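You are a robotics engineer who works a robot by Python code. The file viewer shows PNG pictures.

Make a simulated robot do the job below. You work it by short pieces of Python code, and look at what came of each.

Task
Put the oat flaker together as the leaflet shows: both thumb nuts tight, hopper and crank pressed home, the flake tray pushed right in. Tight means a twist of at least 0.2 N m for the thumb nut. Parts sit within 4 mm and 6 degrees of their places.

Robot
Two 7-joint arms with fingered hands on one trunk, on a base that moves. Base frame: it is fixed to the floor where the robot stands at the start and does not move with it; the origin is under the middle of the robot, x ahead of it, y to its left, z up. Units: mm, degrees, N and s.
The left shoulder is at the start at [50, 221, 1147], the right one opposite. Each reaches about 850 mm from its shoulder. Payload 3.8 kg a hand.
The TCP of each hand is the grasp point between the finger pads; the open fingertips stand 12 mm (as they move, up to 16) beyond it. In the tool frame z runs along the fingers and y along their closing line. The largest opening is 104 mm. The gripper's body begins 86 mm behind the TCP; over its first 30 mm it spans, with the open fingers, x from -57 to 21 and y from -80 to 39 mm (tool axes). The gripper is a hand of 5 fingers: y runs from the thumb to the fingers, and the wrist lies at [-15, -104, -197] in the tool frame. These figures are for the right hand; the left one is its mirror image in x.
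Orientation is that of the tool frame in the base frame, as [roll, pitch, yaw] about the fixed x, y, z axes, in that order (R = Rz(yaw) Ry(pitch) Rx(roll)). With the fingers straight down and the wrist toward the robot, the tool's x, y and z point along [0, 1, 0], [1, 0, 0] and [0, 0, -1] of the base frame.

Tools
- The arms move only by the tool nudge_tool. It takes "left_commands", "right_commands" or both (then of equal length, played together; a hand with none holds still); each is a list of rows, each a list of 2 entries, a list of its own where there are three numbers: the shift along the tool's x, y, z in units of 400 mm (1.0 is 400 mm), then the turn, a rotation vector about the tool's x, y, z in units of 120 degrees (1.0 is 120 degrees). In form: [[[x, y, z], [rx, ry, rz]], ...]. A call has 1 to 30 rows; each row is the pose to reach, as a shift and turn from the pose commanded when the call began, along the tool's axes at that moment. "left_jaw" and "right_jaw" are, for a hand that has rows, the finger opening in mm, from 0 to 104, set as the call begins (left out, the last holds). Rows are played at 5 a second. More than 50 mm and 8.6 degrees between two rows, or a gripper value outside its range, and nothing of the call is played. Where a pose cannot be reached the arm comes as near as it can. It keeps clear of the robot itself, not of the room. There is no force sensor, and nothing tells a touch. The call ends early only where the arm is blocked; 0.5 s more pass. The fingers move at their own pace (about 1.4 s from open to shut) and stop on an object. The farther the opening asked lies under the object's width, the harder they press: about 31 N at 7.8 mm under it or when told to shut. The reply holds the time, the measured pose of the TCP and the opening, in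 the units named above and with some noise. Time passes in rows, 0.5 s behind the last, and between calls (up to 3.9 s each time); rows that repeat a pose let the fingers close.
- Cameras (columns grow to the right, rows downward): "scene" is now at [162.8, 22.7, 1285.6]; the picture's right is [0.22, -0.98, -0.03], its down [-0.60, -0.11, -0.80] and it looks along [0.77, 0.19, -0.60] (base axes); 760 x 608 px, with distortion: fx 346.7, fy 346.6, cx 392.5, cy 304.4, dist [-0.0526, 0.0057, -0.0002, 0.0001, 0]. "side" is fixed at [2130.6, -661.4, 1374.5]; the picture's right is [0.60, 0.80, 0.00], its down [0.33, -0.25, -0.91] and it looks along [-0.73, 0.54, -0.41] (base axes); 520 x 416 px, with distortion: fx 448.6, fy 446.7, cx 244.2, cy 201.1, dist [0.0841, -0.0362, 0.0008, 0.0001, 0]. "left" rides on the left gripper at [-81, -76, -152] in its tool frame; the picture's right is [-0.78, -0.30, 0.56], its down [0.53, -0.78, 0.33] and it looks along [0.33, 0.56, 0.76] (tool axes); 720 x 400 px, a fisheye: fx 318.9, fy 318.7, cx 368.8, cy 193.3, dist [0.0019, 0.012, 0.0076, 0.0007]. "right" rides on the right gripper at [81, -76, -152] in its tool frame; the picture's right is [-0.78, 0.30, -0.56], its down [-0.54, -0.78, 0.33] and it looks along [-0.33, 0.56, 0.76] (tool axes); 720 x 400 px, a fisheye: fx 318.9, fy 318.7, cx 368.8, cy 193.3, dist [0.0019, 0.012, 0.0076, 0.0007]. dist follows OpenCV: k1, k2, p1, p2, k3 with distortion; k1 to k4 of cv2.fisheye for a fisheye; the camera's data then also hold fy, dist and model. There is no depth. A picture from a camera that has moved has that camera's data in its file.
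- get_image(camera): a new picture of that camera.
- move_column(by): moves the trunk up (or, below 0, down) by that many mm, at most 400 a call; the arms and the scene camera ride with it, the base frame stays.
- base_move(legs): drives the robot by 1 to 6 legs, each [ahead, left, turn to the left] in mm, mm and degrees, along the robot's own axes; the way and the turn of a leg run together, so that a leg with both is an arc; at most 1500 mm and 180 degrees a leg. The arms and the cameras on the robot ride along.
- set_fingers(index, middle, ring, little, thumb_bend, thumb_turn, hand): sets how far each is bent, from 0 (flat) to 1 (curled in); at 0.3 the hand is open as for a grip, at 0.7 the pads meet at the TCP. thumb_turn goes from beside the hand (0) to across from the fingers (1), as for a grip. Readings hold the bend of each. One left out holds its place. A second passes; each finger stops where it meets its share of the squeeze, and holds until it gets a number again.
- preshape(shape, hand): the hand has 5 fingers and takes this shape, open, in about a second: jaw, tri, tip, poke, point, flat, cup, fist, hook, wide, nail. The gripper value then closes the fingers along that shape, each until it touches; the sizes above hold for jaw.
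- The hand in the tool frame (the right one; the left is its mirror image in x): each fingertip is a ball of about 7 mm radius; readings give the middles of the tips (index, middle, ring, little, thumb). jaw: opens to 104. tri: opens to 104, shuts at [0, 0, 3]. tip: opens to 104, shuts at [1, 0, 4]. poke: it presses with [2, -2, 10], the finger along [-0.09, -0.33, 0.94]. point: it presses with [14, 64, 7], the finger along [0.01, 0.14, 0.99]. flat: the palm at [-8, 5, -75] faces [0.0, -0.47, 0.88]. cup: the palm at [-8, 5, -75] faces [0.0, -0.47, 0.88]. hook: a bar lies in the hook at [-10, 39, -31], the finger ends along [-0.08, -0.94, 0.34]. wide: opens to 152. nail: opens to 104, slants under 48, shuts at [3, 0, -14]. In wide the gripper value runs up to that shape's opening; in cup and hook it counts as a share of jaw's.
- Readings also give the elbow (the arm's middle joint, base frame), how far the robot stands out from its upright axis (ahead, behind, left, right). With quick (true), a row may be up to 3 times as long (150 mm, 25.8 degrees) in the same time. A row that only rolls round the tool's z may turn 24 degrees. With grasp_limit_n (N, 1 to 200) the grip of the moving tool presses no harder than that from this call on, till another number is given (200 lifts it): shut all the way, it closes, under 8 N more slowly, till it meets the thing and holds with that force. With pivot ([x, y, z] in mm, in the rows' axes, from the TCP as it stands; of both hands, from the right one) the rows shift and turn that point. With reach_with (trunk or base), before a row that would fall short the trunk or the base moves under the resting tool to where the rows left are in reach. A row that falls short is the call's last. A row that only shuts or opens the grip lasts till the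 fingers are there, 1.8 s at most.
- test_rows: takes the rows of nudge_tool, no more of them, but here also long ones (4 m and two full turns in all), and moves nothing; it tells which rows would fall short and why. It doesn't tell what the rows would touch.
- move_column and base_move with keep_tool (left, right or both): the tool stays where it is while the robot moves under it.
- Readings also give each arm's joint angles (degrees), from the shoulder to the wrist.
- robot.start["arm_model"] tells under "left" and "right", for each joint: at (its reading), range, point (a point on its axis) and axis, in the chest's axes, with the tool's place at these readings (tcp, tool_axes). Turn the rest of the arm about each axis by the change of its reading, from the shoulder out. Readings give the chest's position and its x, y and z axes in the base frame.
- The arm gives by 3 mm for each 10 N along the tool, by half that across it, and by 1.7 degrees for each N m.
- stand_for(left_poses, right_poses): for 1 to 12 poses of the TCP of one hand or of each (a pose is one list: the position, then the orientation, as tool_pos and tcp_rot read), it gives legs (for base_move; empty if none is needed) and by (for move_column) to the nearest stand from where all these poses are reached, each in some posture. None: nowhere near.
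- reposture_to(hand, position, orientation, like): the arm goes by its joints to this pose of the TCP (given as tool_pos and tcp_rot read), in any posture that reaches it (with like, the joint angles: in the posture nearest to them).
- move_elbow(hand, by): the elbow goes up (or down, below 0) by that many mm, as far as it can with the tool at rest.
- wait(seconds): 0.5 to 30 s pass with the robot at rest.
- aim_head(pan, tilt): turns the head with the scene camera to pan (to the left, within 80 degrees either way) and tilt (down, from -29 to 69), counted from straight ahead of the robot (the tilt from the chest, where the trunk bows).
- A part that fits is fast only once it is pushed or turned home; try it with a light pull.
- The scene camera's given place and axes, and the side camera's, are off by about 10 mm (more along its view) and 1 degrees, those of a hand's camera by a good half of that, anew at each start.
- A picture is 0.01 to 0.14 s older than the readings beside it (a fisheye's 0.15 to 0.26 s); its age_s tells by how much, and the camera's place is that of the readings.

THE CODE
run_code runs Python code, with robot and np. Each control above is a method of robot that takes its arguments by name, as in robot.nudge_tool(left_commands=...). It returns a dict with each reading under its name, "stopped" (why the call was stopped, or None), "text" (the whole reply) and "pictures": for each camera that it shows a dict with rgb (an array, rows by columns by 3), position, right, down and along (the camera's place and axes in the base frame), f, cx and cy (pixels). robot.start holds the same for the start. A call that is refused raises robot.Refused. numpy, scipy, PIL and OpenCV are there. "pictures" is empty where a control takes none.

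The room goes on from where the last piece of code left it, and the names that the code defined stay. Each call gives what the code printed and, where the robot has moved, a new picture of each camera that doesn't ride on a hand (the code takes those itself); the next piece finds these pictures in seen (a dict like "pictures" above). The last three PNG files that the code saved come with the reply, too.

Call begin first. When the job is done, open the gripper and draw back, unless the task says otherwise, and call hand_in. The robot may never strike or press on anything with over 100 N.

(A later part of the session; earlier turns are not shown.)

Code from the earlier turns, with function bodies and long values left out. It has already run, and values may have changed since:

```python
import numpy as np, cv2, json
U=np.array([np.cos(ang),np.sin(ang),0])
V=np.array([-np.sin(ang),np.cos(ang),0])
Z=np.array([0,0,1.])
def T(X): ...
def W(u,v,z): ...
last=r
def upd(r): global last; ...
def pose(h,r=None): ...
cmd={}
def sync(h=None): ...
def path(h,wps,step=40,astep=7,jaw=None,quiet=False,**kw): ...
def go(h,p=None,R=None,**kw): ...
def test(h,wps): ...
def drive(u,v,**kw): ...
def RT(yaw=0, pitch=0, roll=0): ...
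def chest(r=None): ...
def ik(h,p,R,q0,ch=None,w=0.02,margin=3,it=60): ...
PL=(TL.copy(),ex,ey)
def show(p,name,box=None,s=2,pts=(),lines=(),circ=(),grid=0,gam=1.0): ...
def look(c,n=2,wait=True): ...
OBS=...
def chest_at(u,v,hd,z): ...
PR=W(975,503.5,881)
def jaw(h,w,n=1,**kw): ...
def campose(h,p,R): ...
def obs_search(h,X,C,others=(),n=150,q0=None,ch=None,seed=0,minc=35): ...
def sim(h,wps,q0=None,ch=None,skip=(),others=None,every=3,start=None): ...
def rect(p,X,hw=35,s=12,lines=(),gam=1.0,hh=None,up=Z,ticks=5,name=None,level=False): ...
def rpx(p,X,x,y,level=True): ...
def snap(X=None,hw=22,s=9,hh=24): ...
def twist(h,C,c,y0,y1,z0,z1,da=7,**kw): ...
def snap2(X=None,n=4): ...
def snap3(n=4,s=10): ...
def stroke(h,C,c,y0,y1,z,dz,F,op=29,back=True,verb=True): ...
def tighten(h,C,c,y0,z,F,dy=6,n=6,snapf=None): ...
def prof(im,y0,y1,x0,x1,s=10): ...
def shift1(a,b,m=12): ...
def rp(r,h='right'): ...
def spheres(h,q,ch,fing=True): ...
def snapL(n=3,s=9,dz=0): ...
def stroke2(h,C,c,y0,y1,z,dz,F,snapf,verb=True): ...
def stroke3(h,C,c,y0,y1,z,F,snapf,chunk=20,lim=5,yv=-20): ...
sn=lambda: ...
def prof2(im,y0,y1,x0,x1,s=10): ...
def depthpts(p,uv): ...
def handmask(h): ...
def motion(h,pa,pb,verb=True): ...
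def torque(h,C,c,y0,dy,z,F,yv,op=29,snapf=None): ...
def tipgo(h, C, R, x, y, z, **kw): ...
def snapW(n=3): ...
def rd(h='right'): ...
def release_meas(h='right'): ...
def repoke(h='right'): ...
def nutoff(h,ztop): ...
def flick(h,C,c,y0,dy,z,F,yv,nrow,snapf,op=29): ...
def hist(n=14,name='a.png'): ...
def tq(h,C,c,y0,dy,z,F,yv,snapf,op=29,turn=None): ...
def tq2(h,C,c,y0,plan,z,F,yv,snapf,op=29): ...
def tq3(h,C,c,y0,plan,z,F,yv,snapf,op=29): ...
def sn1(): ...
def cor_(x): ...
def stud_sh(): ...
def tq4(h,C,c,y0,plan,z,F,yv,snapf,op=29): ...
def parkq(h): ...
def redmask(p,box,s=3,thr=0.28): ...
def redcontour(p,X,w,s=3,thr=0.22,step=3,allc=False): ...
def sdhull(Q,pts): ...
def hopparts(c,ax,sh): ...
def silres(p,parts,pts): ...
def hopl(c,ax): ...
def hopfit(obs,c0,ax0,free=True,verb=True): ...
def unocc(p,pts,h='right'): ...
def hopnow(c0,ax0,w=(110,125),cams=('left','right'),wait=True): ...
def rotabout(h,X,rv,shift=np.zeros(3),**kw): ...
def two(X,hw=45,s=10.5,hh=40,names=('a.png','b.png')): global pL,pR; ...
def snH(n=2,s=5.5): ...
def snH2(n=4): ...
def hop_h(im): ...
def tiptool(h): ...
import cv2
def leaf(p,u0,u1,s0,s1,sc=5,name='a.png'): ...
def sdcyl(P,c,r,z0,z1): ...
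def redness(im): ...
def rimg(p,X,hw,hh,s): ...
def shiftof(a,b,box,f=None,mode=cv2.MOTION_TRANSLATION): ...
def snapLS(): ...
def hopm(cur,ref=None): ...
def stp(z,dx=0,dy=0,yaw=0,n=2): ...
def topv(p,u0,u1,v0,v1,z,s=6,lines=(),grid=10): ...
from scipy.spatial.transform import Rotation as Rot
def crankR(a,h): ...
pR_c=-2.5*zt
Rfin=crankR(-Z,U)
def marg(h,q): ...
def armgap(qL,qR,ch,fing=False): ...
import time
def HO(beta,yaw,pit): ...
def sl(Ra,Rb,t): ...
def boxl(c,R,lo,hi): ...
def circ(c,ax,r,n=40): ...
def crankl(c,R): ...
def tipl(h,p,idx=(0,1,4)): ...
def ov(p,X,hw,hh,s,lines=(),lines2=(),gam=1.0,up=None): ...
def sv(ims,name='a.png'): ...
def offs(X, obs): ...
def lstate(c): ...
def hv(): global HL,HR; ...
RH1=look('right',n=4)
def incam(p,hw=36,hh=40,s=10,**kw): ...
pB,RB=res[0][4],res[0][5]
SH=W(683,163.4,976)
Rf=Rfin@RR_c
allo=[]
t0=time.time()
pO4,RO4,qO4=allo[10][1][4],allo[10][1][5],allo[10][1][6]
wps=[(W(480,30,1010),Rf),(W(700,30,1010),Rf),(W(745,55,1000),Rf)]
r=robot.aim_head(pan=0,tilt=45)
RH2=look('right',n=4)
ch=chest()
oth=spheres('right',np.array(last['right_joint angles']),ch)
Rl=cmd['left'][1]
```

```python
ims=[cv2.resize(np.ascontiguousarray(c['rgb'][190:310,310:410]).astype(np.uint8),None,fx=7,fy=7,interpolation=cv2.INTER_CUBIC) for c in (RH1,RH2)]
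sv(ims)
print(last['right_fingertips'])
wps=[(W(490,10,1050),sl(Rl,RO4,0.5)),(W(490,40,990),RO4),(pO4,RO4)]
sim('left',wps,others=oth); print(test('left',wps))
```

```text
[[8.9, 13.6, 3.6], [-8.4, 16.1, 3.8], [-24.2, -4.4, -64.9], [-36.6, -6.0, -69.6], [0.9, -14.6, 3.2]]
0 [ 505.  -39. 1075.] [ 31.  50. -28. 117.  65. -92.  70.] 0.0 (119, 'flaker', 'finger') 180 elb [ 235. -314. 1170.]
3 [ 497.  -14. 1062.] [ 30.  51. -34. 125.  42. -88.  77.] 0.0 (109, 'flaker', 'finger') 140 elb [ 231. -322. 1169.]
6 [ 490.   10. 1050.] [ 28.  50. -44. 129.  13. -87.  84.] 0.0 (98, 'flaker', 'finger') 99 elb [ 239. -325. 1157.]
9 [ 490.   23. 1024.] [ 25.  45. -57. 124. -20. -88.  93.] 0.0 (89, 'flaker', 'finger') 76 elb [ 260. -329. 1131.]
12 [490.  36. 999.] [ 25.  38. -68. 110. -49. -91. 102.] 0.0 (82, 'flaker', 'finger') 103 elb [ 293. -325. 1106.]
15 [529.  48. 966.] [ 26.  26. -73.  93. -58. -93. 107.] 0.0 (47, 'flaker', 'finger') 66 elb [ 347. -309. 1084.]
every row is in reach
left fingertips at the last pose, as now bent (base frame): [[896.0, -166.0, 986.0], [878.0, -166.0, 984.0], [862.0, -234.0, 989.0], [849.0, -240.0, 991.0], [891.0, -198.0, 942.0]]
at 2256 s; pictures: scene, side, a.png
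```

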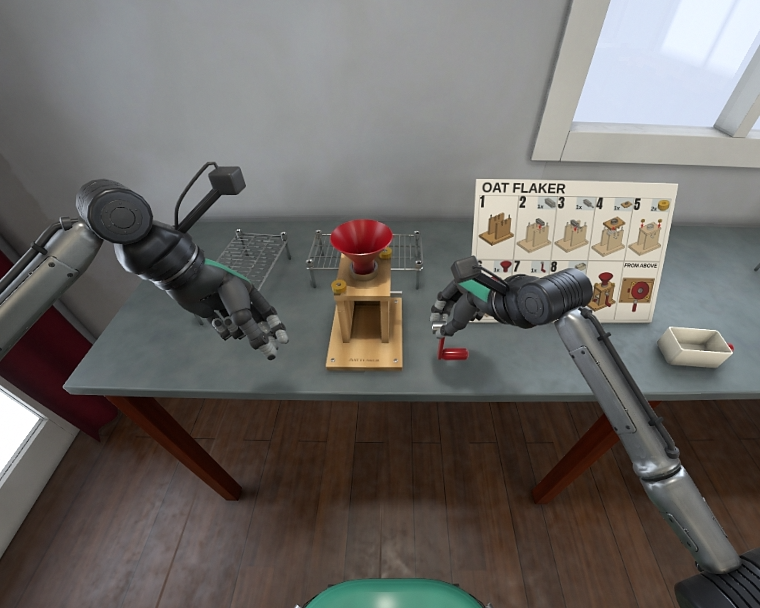

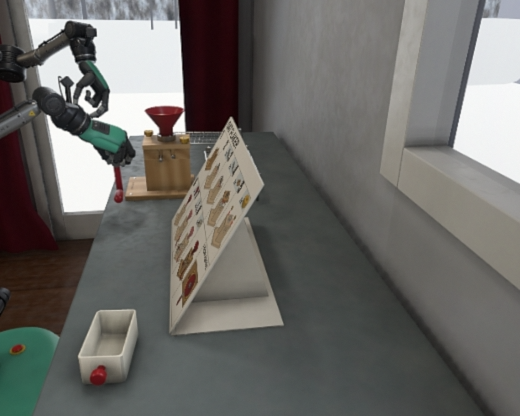

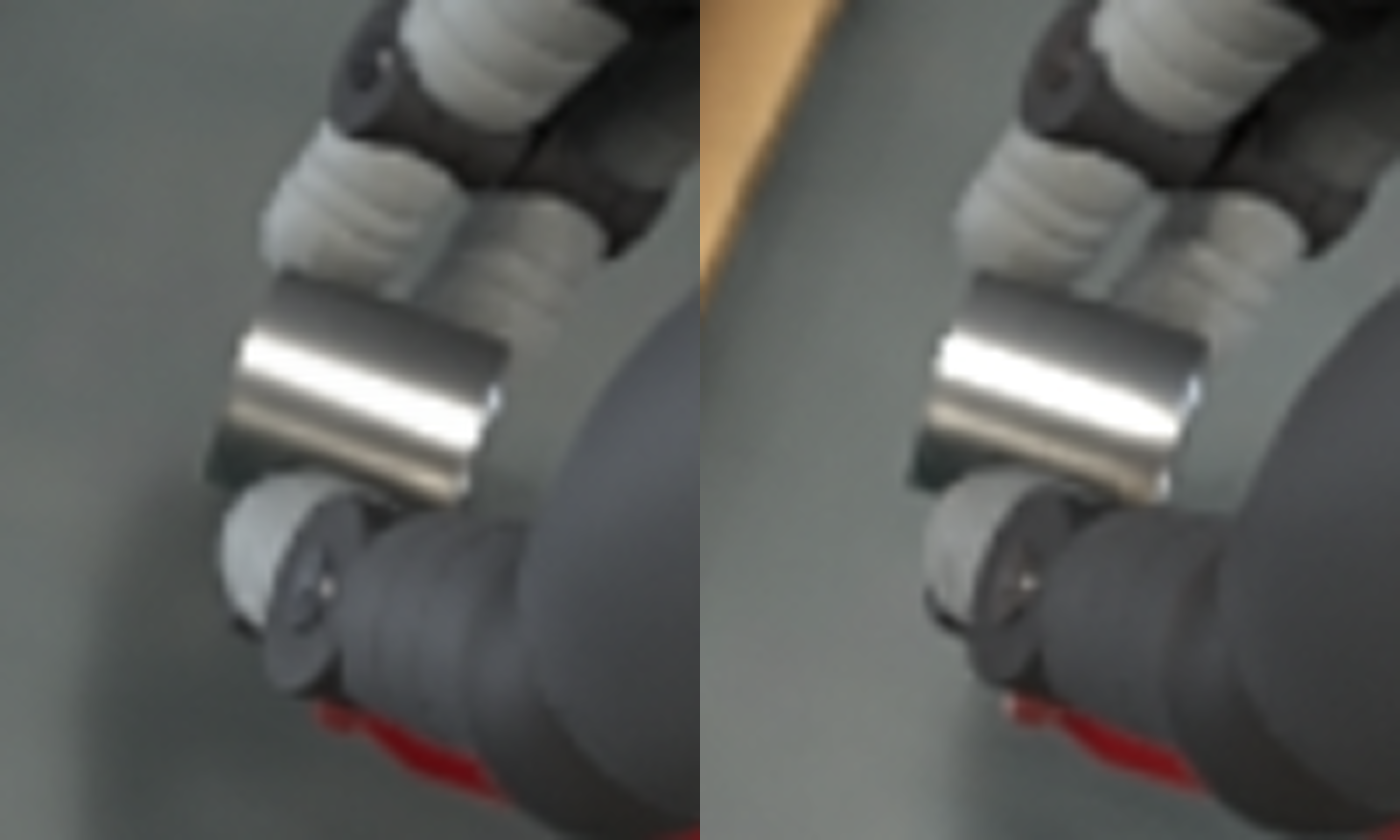

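```python
jaw('right',0,n=1,grasp_limit_n=10)
hubT=np.array([0.9,-1.5,2.3])
Rf2=Rot.from_rotvec(-U*np.radians(1.5)).as_matrix()@Rf
def hubgo(u,v,z,R=None,**kw):
    R=Rf2 if R is None else R
    return go('right',W(u,v,z)-R@hubT,R,**kw)
hubgo(735,163,980,step=18); hubgo(710,163,976,step=10)
path('left',wps,step=25)
def two2(X=None,hw=35,hh=30,s=12,name='a.png',n=4):
    global PL,PR
    X=W(688,163.4,976) if X is None else X
    PL=look('left',n=n); PR=look('right',n=n,wait=False)
    sv([ov(PL,X,hw,hh,s,gam=0.7),ov(PR,X,hw,hh,s,gam=0.7,up=V)],name)
two2()
show(PL,'l.png'); print(last['right_opening'])
```

```text
right T [737.6 163.9 982.4] err [ 0.3 -0.9  0.8] aerr 0.4 open 15.6 q [34.1, 12.6, -22.9, 77.3, 32.5, -61.9, 28.4]
right T [711.9 164.6 978.2] err [ 0.1 -0.   0.6] aerr 0.3 open 15.5 q [35.6, 11.9, -27.3, 75.4, 31.5, -59.6, 32.3]
left T [529.   48.3 967.6] err [0.2 0.4 1.5] aerr 0.2 open 35.1 q [25.5, 25.9, -71.9, 93.8, -59.0, -92.8, 106.4]
15.3
at 2264 s; pictures: scene, side, a.png, l.png
```

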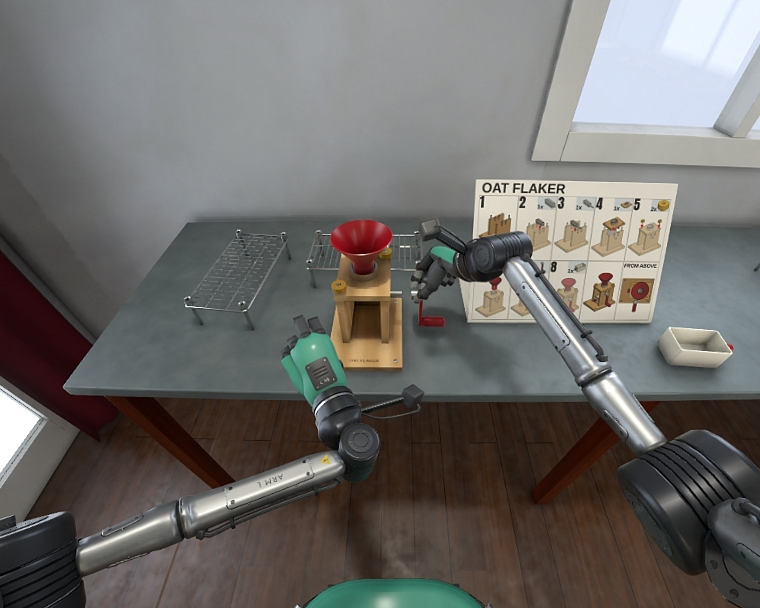

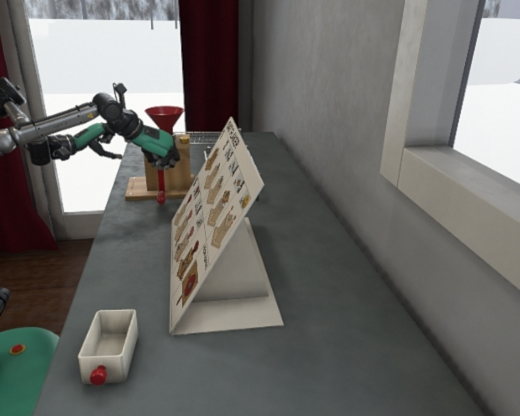

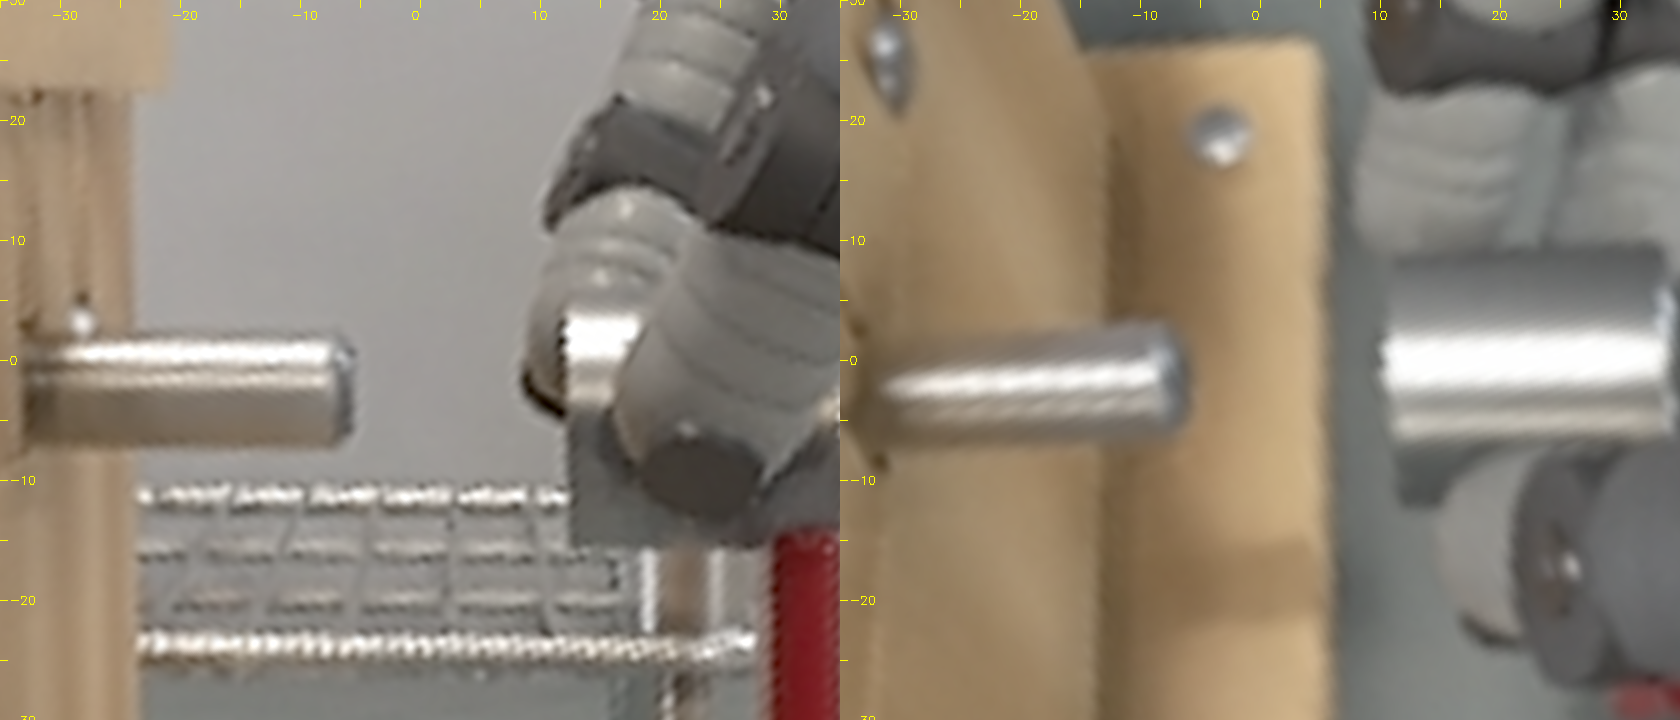

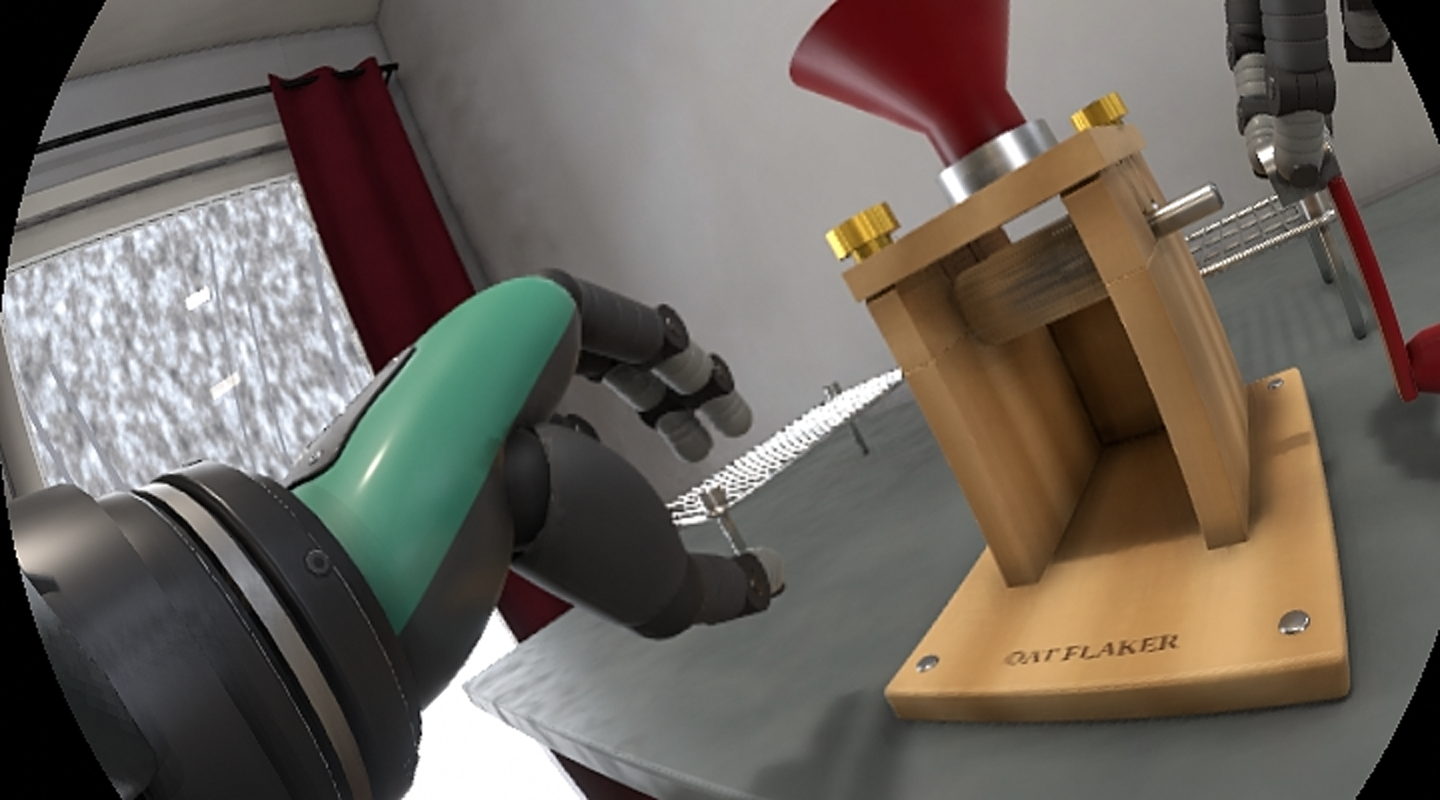

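```python
hubgo(696.5,162.8,978.2,step=6)
two2(X=W(686,163.4,974),hw=28,hh=25,s=15)
sv(ov(PL,W(700,163.4,940),60,60,8,lines=[np.array([W(u,163.4,860),W(u,163.4,1000)]) for u in (700,)],gam=0.7),'b.png')
print(last['right_opening'])
```

```text
right T [700.3 165.2 979.3] err [ 2.1 -0.2 -0.5] aerr 0.3 open 15.7 q [37.2, 12.2, -30.6, 74.7, 31.8, -58.7, 35.2]
15.7
at 2266 s; pictures: scene, side, a.png, b.png
```

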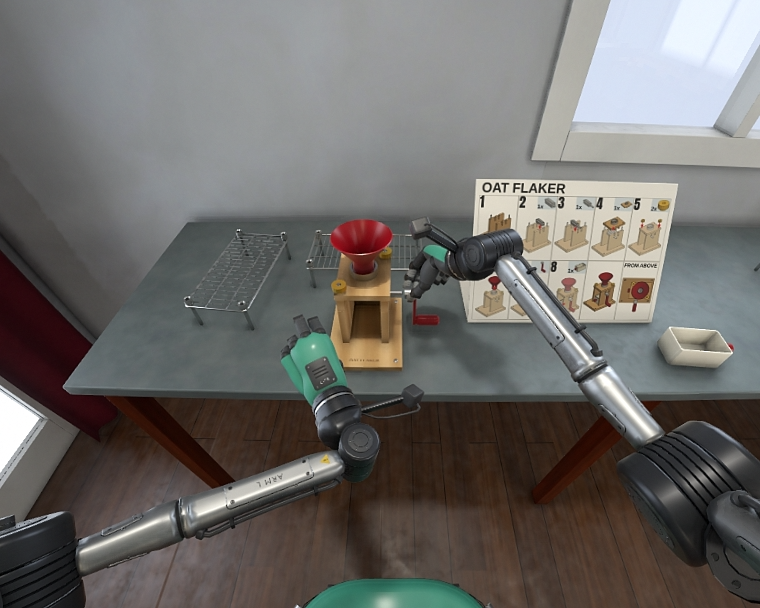

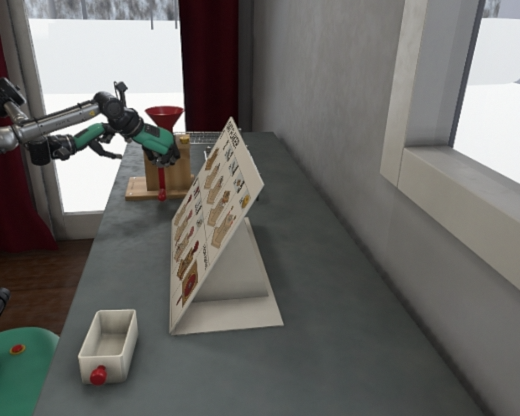

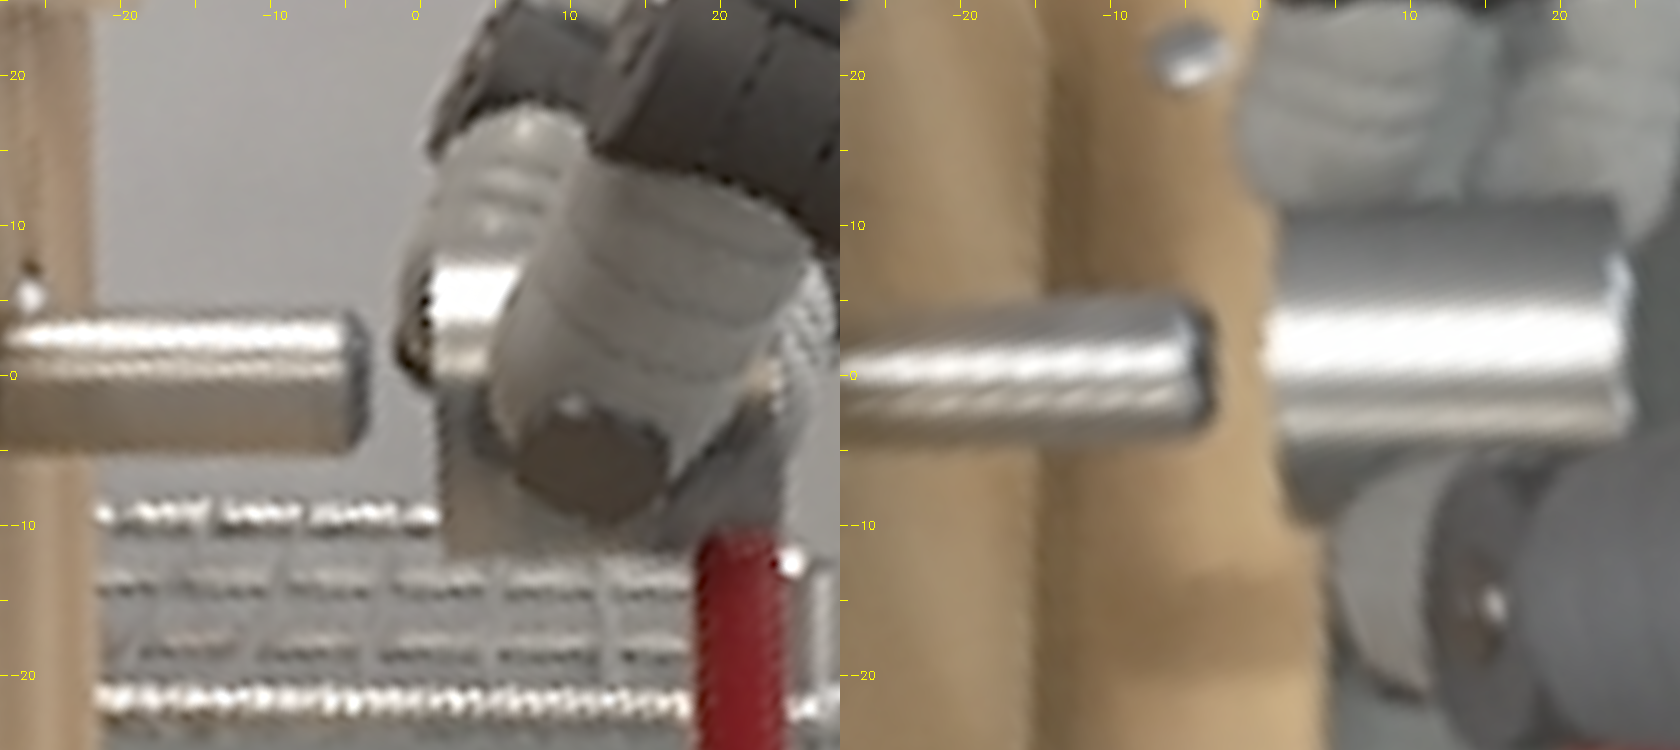

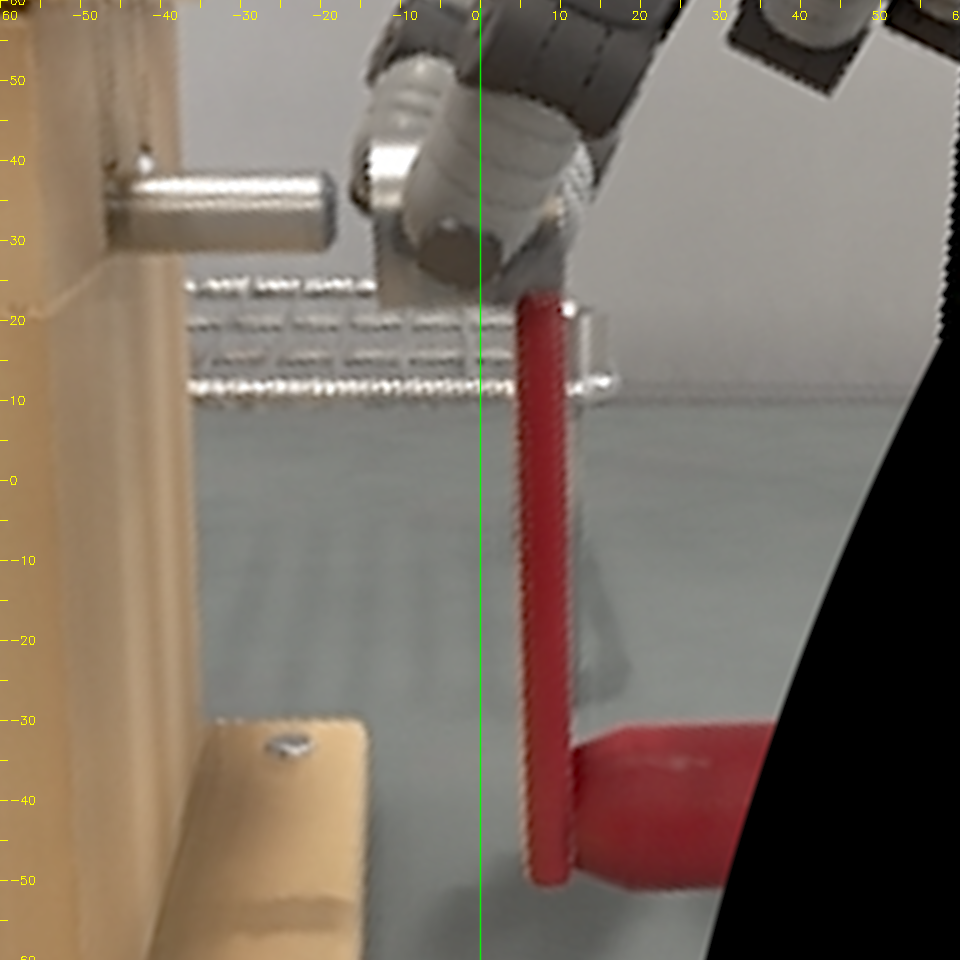

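```python
hubgo(688,163.1,978.6,step=2.5)
two2(X=W(680,163.4,974),hw=28,hh=22,s=15,name='a.png')
print(last['right_opening'],last['right_fingertips'])
```

```text
right T [689.6 167.1 980.5] err [1.  2.3 0.3] aerr 0.3 open 15.6 q [39.4, 13.3, -34.8, 73.7, 33.2, -57.3, 38.3]
15.7 [[9.4, 14.4, 3.3], [-8.7, 15.7, 2.6], [-24.2, -4.4, -64.9], [-36.6, -6.0, -69.6], [-1.0, -16.0, 2.4]]
at 2267 s; pictures: scene, side, a.png
```

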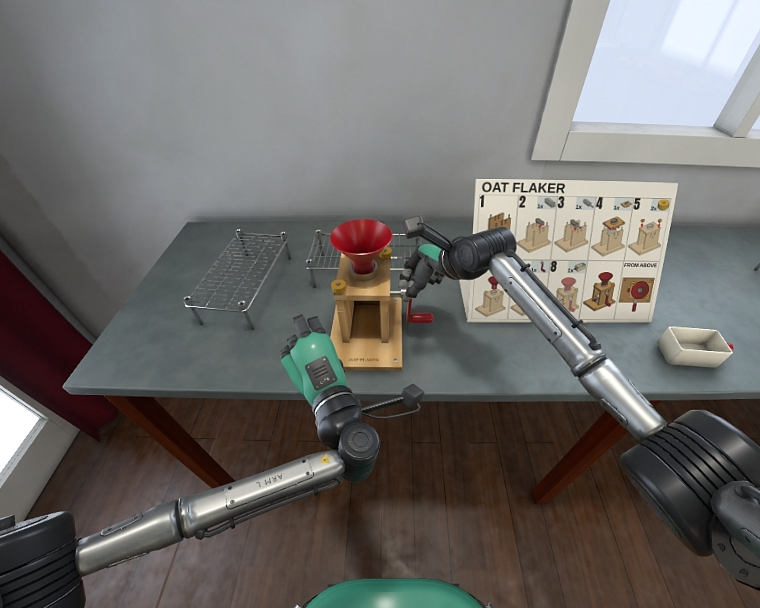

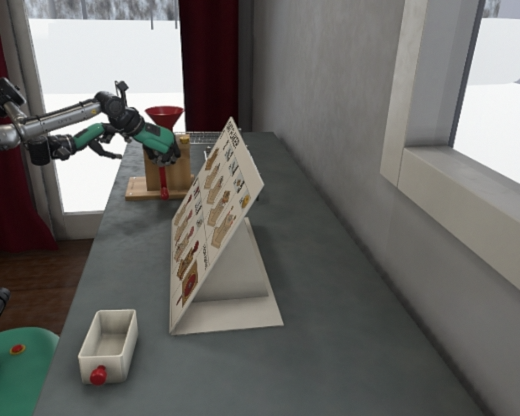

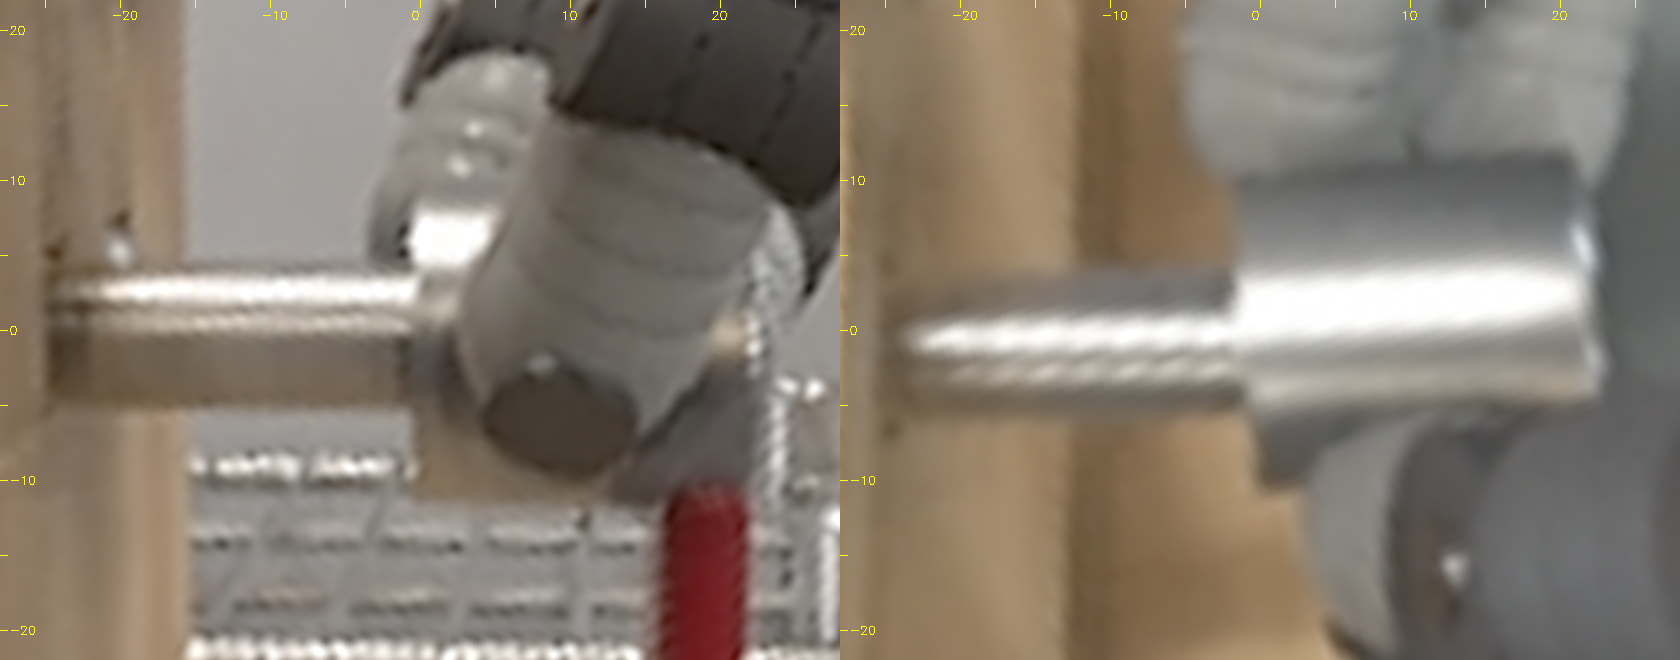

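```python
hubgo(681,161.9,978.6,step=2.5)
two2(X=W(675,163.4,974),hw=28,hh=22,s=15,name='a.png')
print(last['right_opening'],last['right_fingertips'])
```

```text
right T [683.5 163.7 980.9] err [ 0.7 -0.1  0.7] aerr 0.2 open 15.5 q [39.3, 12.7, -35.1, 73.9, 32.3, -57.3, 39.0]
15.5 [[9.4, 14.4, 3.3], [-9.2, 15.9, 2.6], [-24.2, -4.4, -64.9], [-36.6, -6.0, -69.6], [0.0, -15.5, 2.5]]
at 2269 s; pictures: scene, side, a.png
```

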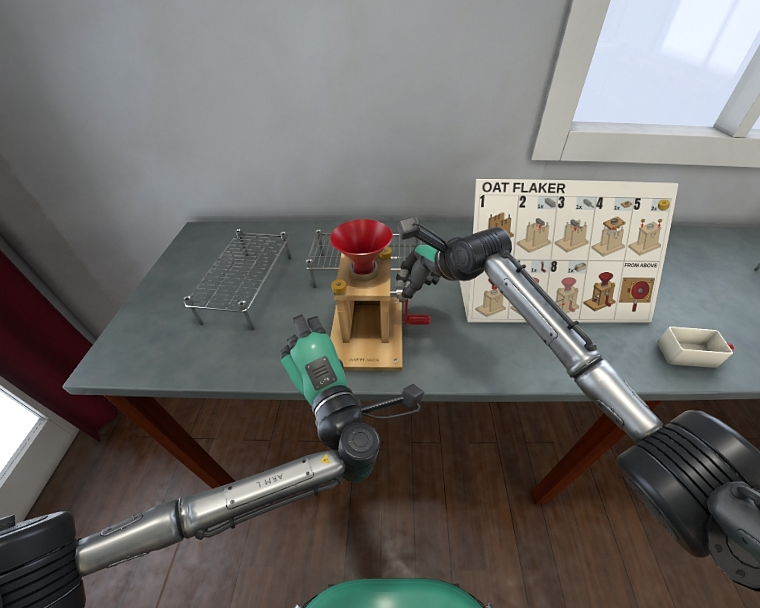

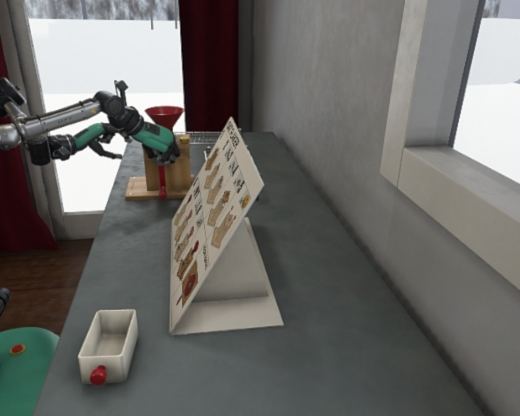

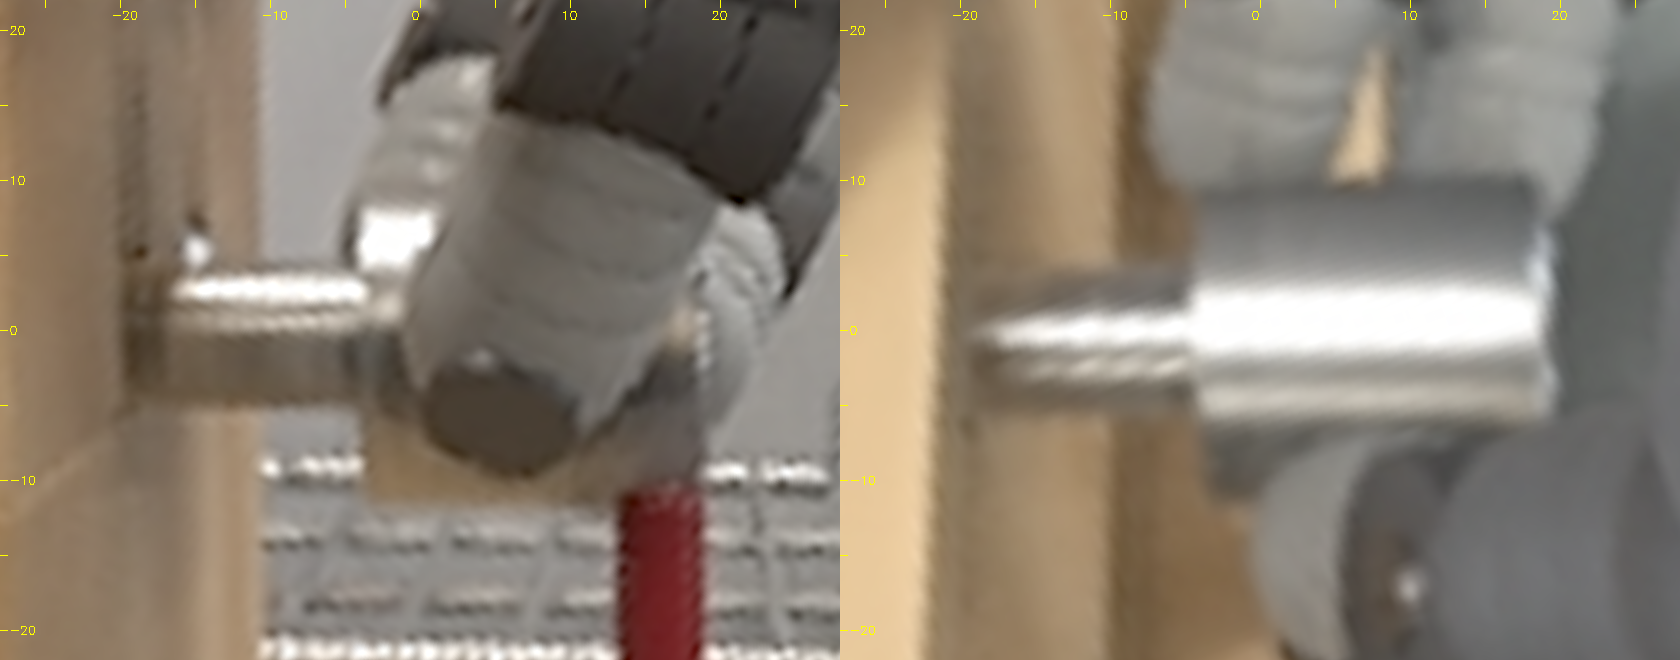

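```python
ims=[]
for u in (678,675):
    hubgo(u,162.0,978.6,step=2)
    PL=look('left',n=4); PR=look('right',n=4,wait=False); X=W(670,163.4,974)
    ims.append(np.hstack([ov(PL,X,28,18,15,gam=0.7),ov(PR,X,28,18,15,gam=0.7,up=V)]))
    print(last['right_opening'],last['right_fingertips'])
sv(np.vstack(ims))
```

```text
right T [680.6 164.  979. ] err [ 0.9  0.1 -1.2] aerr 0.3 open 16.1 q [39.4, 12.3, -35.2, 73.5, 32.0, -57.3, 39.2]
16.8 [[7.6, 15.1, 3.9], [-8.5, 14.9, 3.7], [-24.2, -4.4, -64.9], [-36.6, -6.0, -69.6], [0.0, -15.5, 2.5]]
right T [677.1 164.8 980.6] err [0.8 1.  0.4] aerr 0.3 open 15.9 q [39.5, 11.9, -35.4, 73.4, 31.6, -57.3, 39.5]
15.5 [[8.2, 14.8, 3.6], [-8.5, 15.9, 4.7], [-24.2, -4.4, -64.9], [-36.6, -6.0, -69.6], [0.0, -15.5, 2.5]]
at 2271 s; pictures: scene, side, a.png
```

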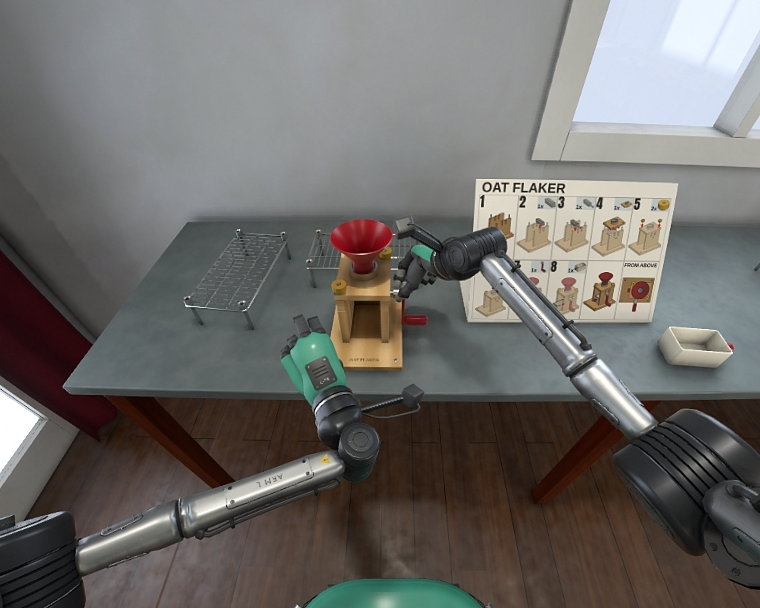

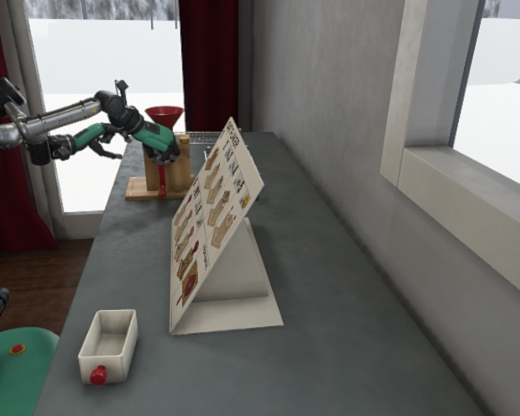

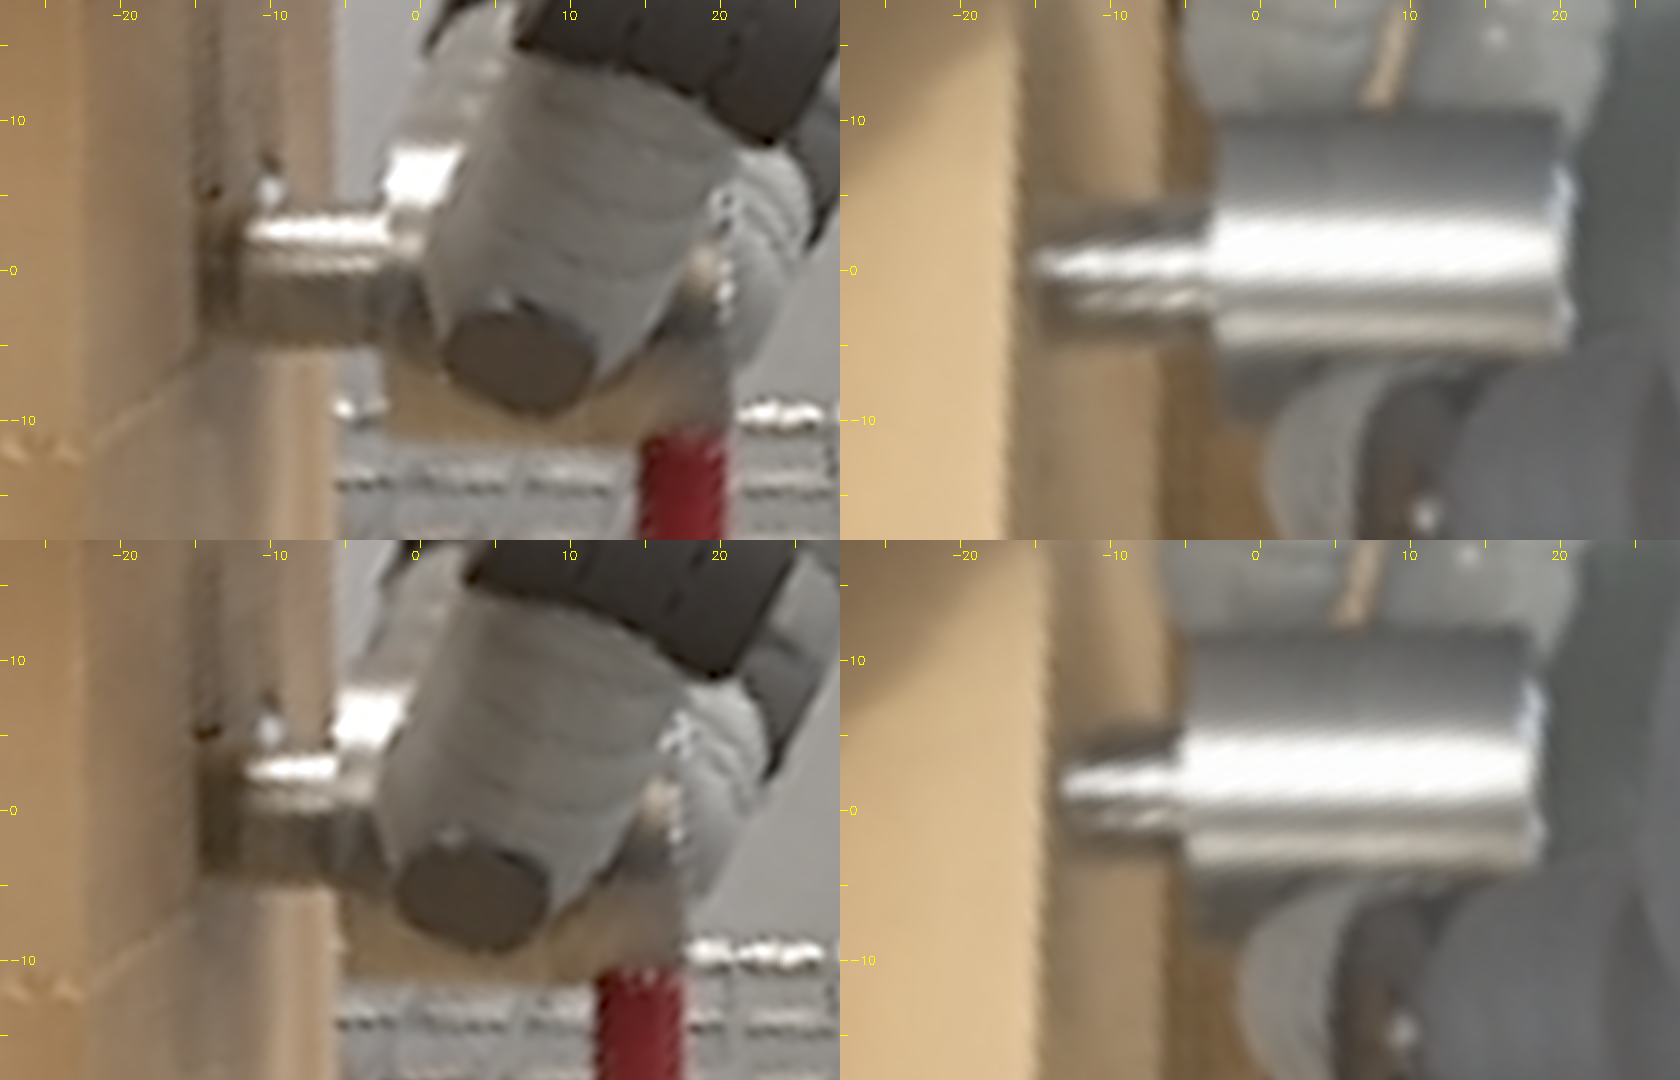

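```python
jaw('right',36,n=4)
pr_,Rr_=cmd['right']
go('right',pr_-25*Rr_[:,2]+4*U,Rr_,step=6)
go('right',W(790,150,1070),Rr_,step=20)
r=robot.preshape(shape='poke',hand='right'); upd(r)
r=robot.wait(seconds=2); upd(r)
print(last['right_bend'],last['right_fingertips'])
PL=look('left',n=6); CL0=PL
sv([ov(PL,W(680,163.4,940),60,60,7,gam=0.7),ov(look('right',n=4),W(680,163.4,945),60,60,7,gam=0.7)])
show(look('side',n=4),'s.png',box=(120,100,220,220),s=8)
```

```text
right T [ 693.5  165.2 1001.5] err [ 1.7  0.3 -1. ] aerr 0.3 open 35.5 q [40.0, 14.1, -33.9, 76.7, 33.5, -60.5, 39.0]
right T [ 790.3  151.5 1069.2] err [ 1.   1.2 -0.8] aerr 0.2 open 35.5 q [38.7, 26.2, -25.2, 89.0, 44.0, -70.3, 34.7]
[0.71, 0.93, 0.95, 0.96, 1.0, 1.0] [[1.3, 0.8, 3.2], [-9.3, -4.4, -46.6], [-25.8, -7.3, -54.8], [-36.6, -8.1, -61.3], [5.2, -3.4, -41.1]]
at 2281 s; pictures: scene, side, a.png, s.png
```

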